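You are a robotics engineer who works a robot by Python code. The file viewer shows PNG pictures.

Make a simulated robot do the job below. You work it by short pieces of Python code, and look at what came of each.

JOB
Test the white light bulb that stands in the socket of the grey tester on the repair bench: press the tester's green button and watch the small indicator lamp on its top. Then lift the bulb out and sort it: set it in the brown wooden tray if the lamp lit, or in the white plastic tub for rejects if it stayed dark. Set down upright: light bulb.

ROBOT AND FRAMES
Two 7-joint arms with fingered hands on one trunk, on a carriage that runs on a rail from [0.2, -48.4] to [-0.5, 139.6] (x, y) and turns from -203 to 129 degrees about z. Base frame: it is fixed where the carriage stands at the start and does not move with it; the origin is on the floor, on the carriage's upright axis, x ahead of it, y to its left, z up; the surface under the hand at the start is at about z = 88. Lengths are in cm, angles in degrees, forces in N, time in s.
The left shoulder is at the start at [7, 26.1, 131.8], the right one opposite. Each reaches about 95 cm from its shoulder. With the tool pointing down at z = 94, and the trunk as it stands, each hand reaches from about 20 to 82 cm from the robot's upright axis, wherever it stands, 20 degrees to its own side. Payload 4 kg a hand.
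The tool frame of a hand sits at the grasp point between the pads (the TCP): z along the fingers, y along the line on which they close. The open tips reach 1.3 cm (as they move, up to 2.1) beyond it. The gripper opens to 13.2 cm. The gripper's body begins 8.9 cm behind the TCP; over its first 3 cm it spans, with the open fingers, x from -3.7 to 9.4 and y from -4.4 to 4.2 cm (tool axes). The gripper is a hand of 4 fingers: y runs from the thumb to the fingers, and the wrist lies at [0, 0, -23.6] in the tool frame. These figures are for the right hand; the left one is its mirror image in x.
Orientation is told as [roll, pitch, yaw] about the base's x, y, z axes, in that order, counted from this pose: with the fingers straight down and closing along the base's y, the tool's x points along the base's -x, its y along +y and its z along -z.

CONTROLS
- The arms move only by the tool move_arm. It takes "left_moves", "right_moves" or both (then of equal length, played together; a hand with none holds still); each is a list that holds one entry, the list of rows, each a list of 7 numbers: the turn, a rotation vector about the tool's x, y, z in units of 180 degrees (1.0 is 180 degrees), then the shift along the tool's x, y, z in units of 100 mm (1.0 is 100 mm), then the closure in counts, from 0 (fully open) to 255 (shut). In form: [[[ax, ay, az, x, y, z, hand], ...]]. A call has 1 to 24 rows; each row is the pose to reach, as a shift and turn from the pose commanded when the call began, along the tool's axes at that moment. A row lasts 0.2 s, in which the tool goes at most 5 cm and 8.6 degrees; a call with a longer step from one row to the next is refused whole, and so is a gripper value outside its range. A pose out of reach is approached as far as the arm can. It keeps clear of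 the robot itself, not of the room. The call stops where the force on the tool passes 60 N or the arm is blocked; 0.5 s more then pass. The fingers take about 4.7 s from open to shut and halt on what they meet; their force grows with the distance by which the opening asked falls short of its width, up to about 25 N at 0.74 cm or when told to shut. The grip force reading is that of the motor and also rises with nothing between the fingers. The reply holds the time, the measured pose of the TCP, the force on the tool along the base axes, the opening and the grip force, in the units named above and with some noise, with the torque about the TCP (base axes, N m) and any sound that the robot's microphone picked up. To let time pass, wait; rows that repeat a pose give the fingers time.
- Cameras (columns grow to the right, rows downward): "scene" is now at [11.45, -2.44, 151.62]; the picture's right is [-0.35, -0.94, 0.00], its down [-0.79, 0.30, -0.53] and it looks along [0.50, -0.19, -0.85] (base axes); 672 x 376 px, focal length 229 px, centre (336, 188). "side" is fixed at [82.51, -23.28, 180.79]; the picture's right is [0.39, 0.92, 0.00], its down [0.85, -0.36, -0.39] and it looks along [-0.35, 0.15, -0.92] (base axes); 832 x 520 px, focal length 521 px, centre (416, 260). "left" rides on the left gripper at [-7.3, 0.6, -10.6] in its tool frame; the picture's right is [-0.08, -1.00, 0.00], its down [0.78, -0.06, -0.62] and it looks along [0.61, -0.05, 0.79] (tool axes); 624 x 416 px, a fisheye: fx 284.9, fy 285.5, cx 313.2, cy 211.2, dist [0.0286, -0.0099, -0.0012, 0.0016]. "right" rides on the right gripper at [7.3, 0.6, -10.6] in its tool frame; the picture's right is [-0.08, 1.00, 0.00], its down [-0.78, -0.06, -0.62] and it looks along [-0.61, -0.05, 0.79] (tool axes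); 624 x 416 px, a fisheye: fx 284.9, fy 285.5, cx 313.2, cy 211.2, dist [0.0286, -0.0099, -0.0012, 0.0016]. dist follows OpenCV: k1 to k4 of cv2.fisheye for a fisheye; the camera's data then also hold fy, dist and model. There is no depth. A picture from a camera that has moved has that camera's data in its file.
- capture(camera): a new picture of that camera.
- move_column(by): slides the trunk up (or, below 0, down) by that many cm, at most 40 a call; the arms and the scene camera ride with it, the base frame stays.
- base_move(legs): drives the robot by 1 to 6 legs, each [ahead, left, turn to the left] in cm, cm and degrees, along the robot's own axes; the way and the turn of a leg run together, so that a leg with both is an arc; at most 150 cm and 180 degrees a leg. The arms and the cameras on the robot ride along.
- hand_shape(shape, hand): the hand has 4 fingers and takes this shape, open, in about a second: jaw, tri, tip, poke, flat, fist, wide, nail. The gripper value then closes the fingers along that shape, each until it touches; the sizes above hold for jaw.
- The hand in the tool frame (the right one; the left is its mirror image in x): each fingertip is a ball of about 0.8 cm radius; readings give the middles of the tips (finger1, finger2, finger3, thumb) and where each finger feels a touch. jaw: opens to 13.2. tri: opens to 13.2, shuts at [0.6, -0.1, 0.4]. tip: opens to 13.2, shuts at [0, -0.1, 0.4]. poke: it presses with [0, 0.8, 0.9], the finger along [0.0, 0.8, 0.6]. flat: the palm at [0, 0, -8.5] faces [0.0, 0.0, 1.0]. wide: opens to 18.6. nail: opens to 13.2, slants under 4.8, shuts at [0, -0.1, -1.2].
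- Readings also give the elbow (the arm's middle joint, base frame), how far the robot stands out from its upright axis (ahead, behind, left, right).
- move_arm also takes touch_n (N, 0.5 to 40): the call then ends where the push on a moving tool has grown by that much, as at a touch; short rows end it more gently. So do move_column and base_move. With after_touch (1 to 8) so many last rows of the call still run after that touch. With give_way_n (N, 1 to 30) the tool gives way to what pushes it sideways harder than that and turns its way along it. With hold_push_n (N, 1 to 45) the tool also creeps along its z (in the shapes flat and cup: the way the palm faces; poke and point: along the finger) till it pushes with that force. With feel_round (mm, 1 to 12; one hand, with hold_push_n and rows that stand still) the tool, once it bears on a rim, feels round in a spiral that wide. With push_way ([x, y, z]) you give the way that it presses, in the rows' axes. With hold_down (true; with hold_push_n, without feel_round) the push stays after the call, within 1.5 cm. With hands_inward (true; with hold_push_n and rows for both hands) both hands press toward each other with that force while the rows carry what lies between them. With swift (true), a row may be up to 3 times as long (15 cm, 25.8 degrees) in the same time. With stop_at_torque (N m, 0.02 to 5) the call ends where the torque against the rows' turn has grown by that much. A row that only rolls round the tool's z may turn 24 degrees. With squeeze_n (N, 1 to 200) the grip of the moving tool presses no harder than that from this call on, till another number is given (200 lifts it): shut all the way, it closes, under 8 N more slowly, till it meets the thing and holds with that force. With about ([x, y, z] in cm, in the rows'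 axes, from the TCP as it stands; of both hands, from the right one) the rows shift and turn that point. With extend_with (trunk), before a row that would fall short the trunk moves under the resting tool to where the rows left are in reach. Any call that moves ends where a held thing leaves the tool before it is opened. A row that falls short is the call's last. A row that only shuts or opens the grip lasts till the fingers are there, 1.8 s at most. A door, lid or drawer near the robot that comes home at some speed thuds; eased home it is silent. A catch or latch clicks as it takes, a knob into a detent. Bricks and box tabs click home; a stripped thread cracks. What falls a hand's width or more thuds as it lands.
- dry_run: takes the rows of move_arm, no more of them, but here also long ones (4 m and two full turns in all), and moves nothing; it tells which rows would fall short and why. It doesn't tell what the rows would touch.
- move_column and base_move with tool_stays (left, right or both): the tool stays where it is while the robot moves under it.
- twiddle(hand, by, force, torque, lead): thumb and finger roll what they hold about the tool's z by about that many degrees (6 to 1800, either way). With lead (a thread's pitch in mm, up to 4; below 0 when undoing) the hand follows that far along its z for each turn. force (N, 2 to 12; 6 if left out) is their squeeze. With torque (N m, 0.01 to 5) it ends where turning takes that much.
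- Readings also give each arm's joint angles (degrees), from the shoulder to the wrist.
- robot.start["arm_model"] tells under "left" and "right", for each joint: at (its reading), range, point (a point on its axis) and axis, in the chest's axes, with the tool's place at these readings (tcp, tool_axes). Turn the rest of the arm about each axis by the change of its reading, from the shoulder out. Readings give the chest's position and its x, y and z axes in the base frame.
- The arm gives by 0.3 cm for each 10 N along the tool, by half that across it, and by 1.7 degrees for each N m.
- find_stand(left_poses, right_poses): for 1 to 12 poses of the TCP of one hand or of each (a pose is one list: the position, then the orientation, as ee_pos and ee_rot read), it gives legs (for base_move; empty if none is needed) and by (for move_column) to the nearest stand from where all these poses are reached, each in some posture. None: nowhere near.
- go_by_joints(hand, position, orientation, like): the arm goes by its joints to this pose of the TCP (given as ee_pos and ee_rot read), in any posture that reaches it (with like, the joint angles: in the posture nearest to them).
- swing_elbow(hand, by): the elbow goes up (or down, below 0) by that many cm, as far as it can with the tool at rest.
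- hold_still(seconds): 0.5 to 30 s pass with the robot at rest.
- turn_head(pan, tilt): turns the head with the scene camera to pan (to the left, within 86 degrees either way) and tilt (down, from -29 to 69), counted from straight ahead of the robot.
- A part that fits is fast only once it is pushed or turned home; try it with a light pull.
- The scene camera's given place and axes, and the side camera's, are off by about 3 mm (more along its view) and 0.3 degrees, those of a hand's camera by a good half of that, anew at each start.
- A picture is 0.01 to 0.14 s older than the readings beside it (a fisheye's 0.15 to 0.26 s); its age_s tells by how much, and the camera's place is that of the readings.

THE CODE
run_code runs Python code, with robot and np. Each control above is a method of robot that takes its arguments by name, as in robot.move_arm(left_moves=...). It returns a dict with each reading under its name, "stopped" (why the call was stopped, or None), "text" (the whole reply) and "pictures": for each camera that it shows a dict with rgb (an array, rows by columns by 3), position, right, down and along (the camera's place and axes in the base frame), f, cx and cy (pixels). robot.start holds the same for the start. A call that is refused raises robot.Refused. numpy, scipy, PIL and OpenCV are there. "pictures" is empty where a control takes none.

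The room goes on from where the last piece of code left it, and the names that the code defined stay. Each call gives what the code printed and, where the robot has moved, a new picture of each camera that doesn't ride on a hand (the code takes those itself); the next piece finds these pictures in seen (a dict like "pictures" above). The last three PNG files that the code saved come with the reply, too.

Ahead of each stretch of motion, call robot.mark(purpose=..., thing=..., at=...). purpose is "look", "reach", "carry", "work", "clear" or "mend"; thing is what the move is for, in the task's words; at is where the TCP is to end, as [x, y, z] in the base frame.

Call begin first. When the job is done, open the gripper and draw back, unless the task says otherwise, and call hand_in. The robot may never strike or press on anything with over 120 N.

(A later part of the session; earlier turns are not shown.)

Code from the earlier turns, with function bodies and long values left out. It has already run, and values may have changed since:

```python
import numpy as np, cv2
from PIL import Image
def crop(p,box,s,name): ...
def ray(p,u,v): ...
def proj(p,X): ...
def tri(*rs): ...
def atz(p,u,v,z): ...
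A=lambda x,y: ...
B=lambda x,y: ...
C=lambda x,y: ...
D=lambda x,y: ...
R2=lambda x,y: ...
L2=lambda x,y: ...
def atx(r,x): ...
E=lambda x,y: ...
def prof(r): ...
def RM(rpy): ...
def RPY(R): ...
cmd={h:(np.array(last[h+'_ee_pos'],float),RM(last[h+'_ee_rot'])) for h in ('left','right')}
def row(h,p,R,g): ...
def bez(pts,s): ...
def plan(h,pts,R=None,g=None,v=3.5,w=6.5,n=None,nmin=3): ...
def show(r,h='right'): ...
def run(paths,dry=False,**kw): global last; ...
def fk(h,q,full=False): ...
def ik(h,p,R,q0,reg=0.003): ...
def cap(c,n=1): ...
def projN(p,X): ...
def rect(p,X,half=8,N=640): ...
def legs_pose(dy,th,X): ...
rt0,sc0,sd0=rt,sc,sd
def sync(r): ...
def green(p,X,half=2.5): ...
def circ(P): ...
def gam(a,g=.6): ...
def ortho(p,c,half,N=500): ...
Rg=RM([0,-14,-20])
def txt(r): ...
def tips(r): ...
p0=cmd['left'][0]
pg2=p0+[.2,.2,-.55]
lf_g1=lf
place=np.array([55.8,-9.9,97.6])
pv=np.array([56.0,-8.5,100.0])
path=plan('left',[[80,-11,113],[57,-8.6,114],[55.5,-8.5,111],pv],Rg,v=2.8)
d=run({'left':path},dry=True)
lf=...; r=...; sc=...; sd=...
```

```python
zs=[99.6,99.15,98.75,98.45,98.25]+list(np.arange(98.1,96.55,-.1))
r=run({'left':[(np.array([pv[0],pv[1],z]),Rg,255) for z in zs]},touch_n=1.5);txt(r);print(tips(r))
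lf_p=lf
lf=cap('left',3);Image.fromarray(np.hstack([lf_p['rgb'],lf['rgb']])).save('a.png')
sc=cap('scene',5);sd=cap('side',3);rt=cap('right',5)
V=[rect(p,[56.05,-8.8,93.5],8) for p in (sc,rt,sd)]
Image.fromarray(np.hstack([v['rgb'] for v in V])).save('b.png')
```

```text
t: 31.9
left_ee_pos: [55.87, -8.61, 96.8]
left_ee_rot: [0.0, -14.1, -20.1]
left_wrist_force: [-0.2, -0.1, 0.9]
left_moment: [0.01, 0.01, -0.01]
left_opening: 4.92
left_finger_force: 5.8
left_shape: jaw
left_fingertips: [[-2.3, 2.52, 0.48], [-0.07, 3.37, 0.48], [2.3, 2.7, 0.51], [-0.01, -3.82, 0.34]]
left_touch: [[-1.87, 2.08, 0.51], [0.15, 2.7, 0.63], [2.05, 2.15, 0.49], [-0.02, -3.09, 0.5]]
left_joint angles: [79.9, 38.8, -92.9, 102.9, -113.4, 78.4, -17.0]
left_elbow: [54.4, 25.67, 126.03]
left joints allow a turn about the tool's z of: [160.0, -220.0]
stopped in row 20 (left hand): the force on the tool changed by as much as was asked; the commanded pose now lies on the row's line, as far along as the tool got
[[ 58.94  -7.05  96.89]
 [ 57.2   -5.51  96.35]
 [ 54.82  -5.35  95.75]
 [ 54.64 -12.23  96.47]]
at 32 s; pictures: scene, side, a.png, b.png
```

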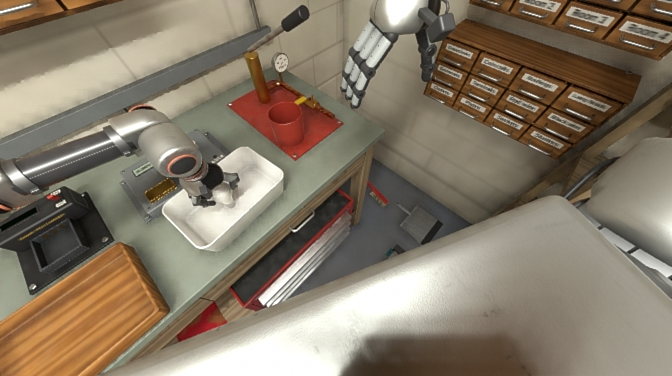

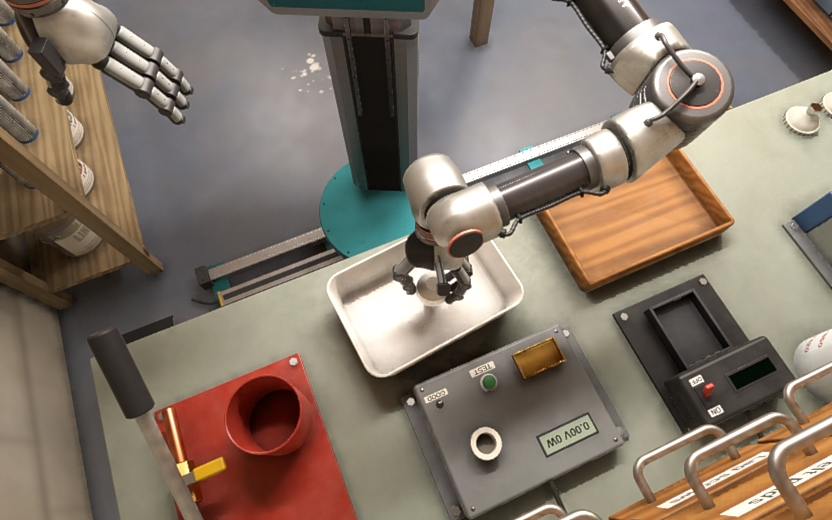

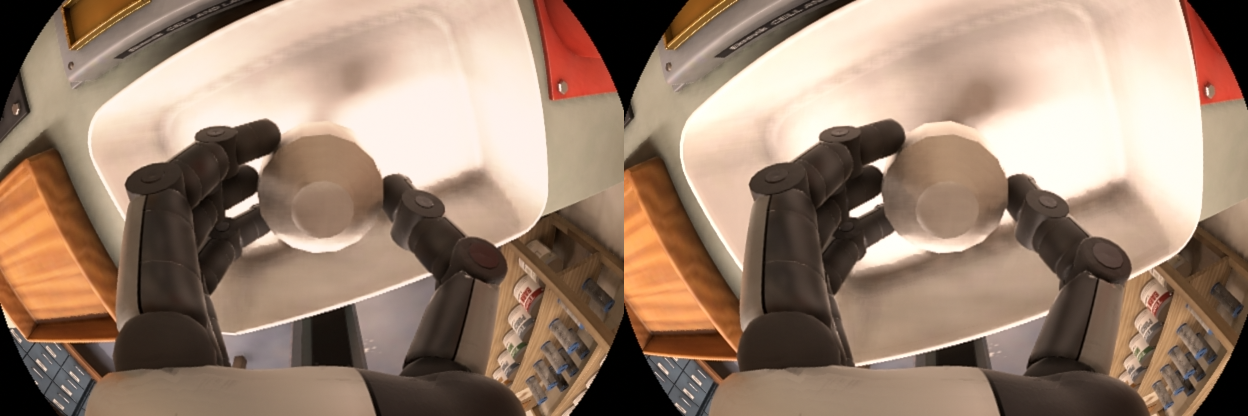

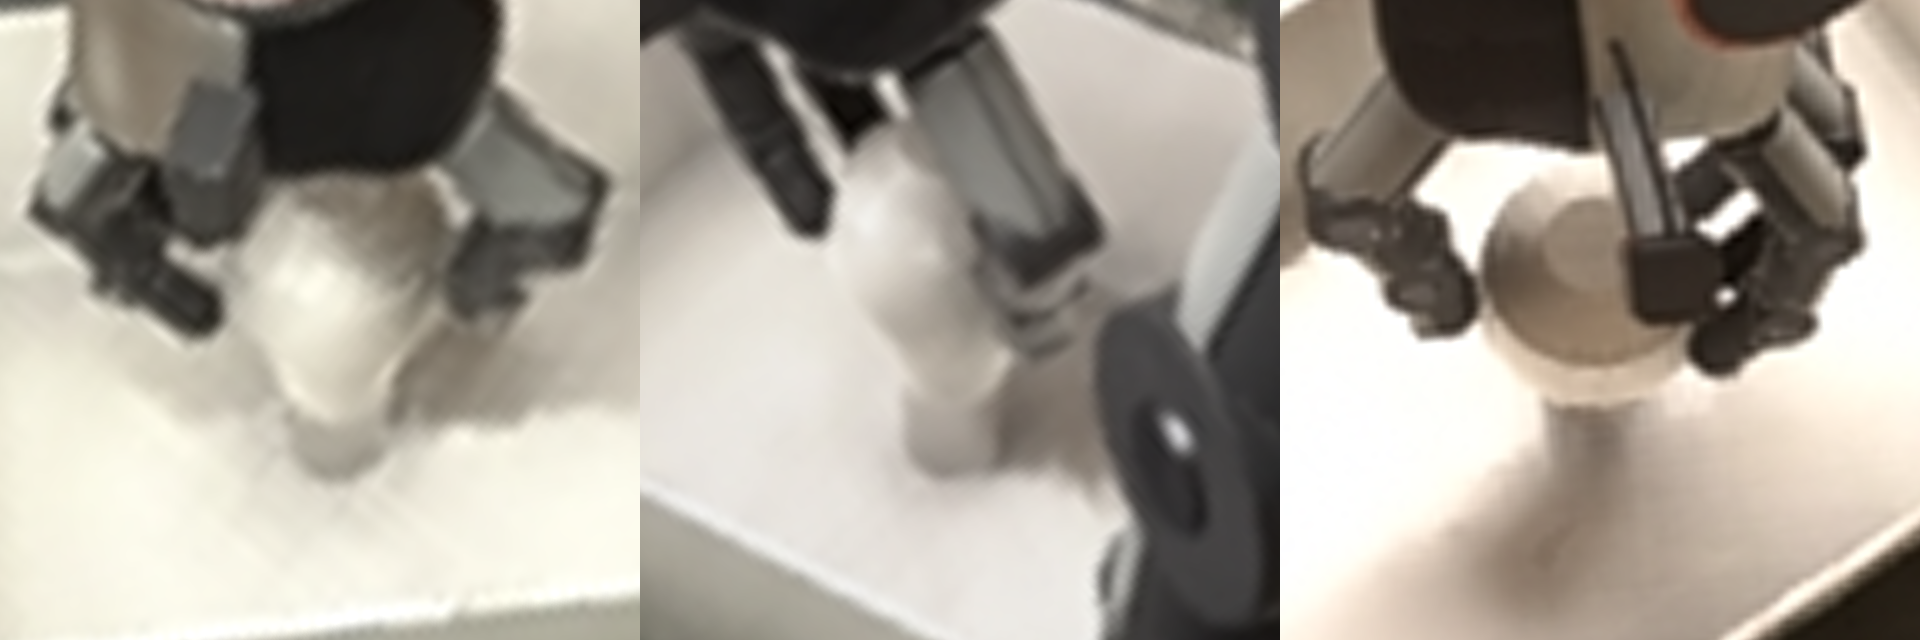

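```python
cmd['left']=(np.array([pv[0],pv[1],96.8]),Rg);p0=cmd['left'][0]
pend=np.array([50.,0.,118.])
robot.mark(purpose='clear',thing='light bulb',at=pend.tolist())
r=run({'left':[(p0,Rg,g) for g in (146,134,70)]});txt(r);print(tips(r))
lf=cap('left',2);Image.fromarray(lf['rgb']).save('a.png')
sc=cap('scene',3);sd=cap('side',2);rt=cap('right',3)
Image.fromarray(np.hstack([rect(p,[56.05,-8.8,93.5],8)['rgb'] for p in (sc,rt,sd)])).save('b.png')
```

```text
t: 34.2
left_ee_pos: [55.87, -8.61, 96.79]
left_ee_rot: [0.0, -14.1, -20.1]
left_wrist_force: [0.2, -0.5, -0.4]
left_mean force: [-0.14, 0.02, 0.12]
left_moment: [0.02, 0.01, 0.0]
left_opening: 9.26
left_finger_force: 0.0
left_shape: jaw
left_fingertips: [[-2.19, 5.48, 0.5], [0.06, 5.59, 0.47], [2.26, 5.61, 0.5], [0.0, -5.77, 0.41]]
left_joint angles: [79.9, 38.8, -92.9, 102.9, -113.4, 78.4, -17.0]
left_elbow: [54.4, 25.67, 126.03]
left joints allow a turn about the tool's z of: [160.0, -220.0]
[[ 59.86  -4.24  96.84]
 [ 57.84  -3.38  96.32]
 [ 55.85  -2.63  95.75]
 [ 53.98 -14.06  96.39]]
at 34 s; pictures: scene, side, a.png, b.png
```

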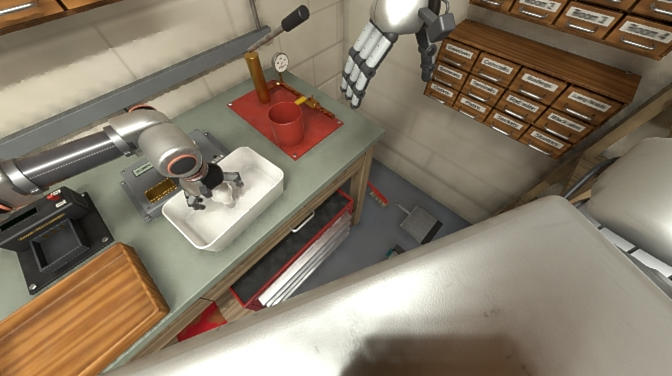

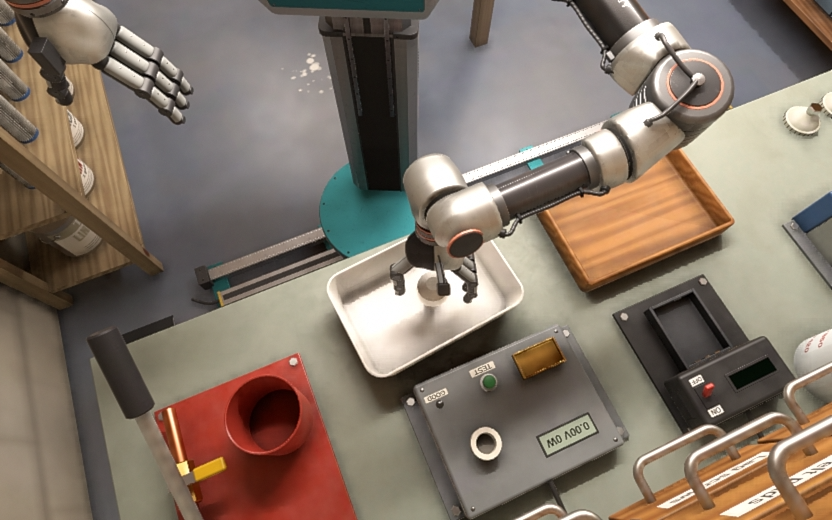

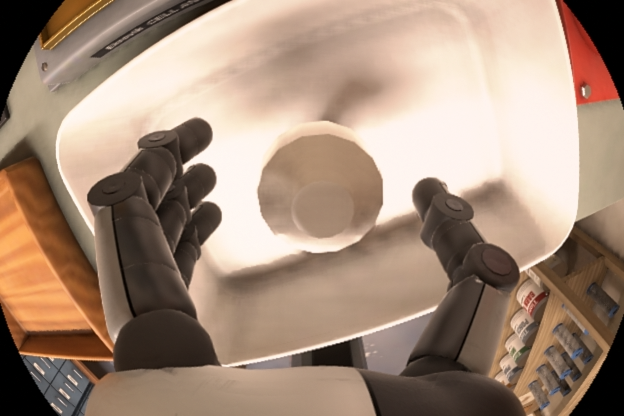

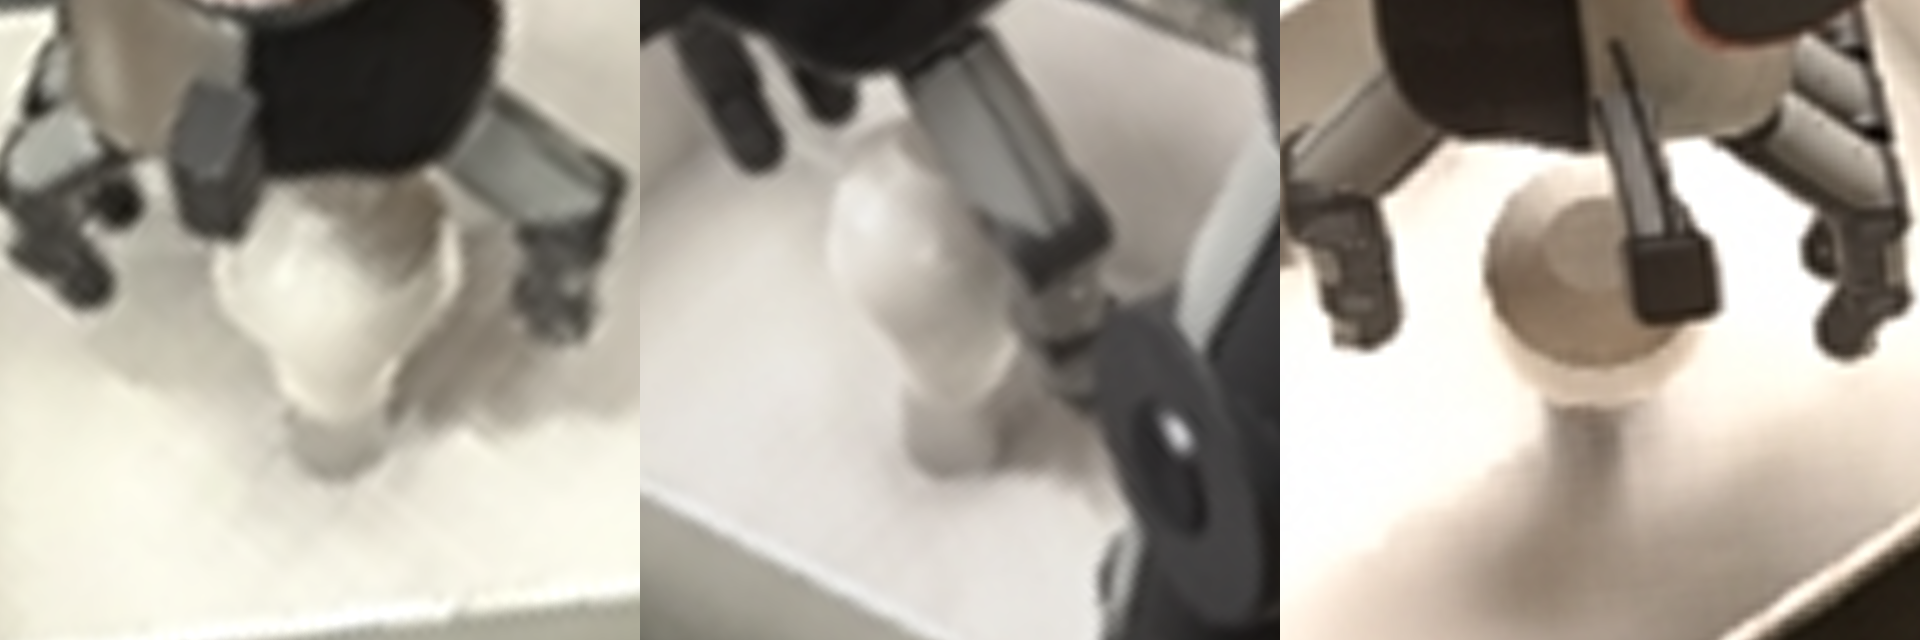

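```python
path=plan('left',[p0+[0,0,8],p0+[-1,0,15],pend],Rg,g=0,v=3.3)
d=run({'left':path},dry=True);print(d['text'])
if 'every row' in d['text']:
    r=run({'left':path});txt(r)
    sc=cap('scene',3);sd=cap('side',2);rt=cap('right',3);lf=cap('left',2)
    Image.fromarray(np.hstack([rect(p,[56.05,-8.8,93.5],10,480)['rgb'] for p in (sc,rt,sd,lf)])).save('b.png')
    Image.fromarray(((sd0['rgb'].astype(int)+sd['rgb'])//2).astype(np.uint8)).save('a.png')
```

```text
every row is in reach
left fingertips at the last pose, as now bent (base frame): [[54.1, 4.2, 118.2], [52.0, 5.1, 117.6], [49.9, 5.8, 117.1], [48.1, -5.5, 117.7]]
t: 37.1
left_ee_pos: [50.18, -0.26, 118.23]
left_ee_rot: [0.0, -14.1, -20.1]
left_wrist_force: [-0.9, -0.5, -0.5]
left_moment: [0.02, 0.01, 0.0]
left_opening: 13.14
left_finger_force: 0.1
left_shape: jaw
left_fingertips: [[-2.21, 7.31, 0.5], [-0.03, 7.42, 0.54], [2.34, 7.42, 0.45], [0.07, -7.59, 0.3]]
left_joint angles: [98.3, 51.2, -80.7, 121.7, -91.0, 97.2, -14.2]
left_elbow: [52.17, 33.6, 135.79]
left joints allow a turn about the tool's z of: [150.0, -180.0]
at 37 s; pictures: scene, side, b.png, a.png
```

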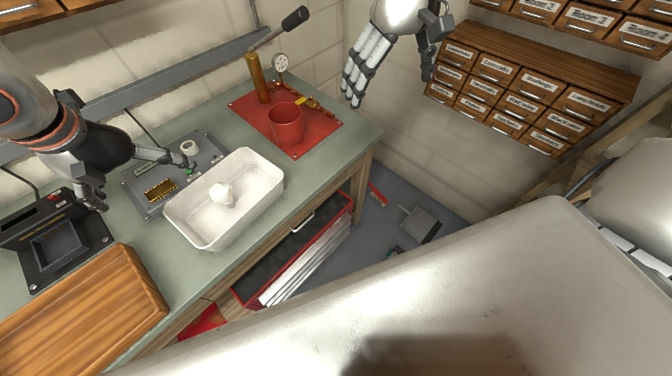

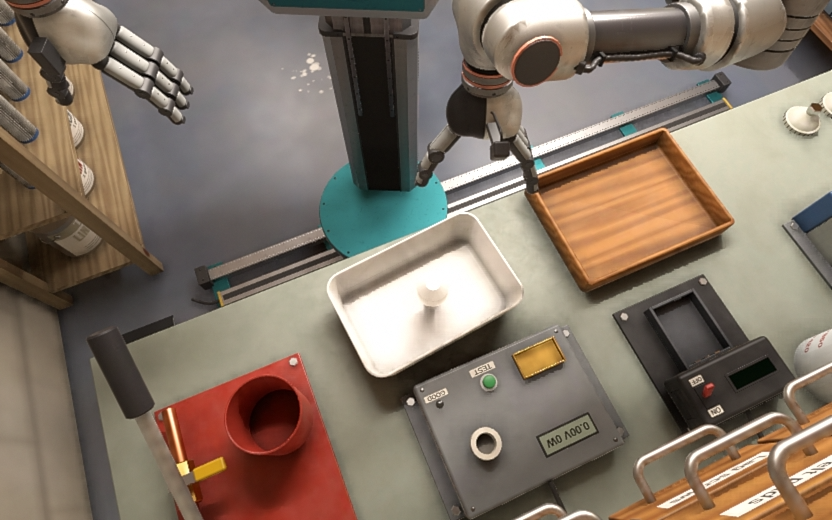

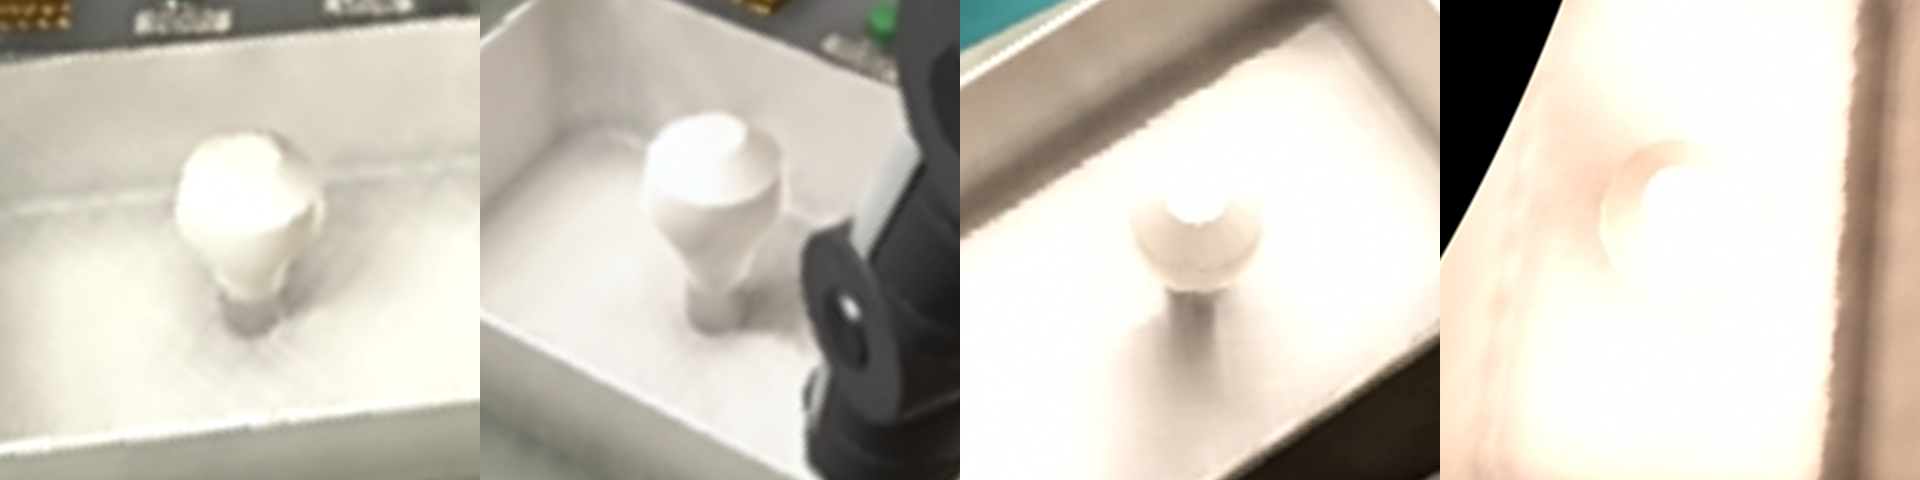

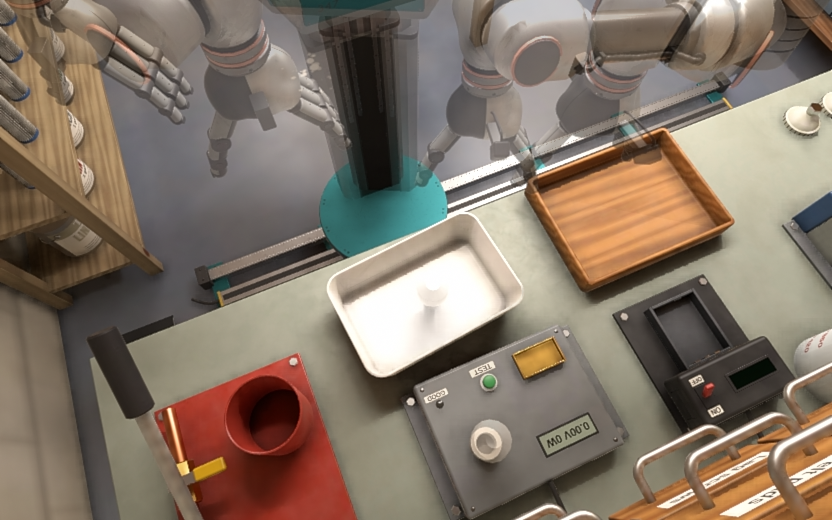

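Request:
hand_in()

```text
Handed in.
```

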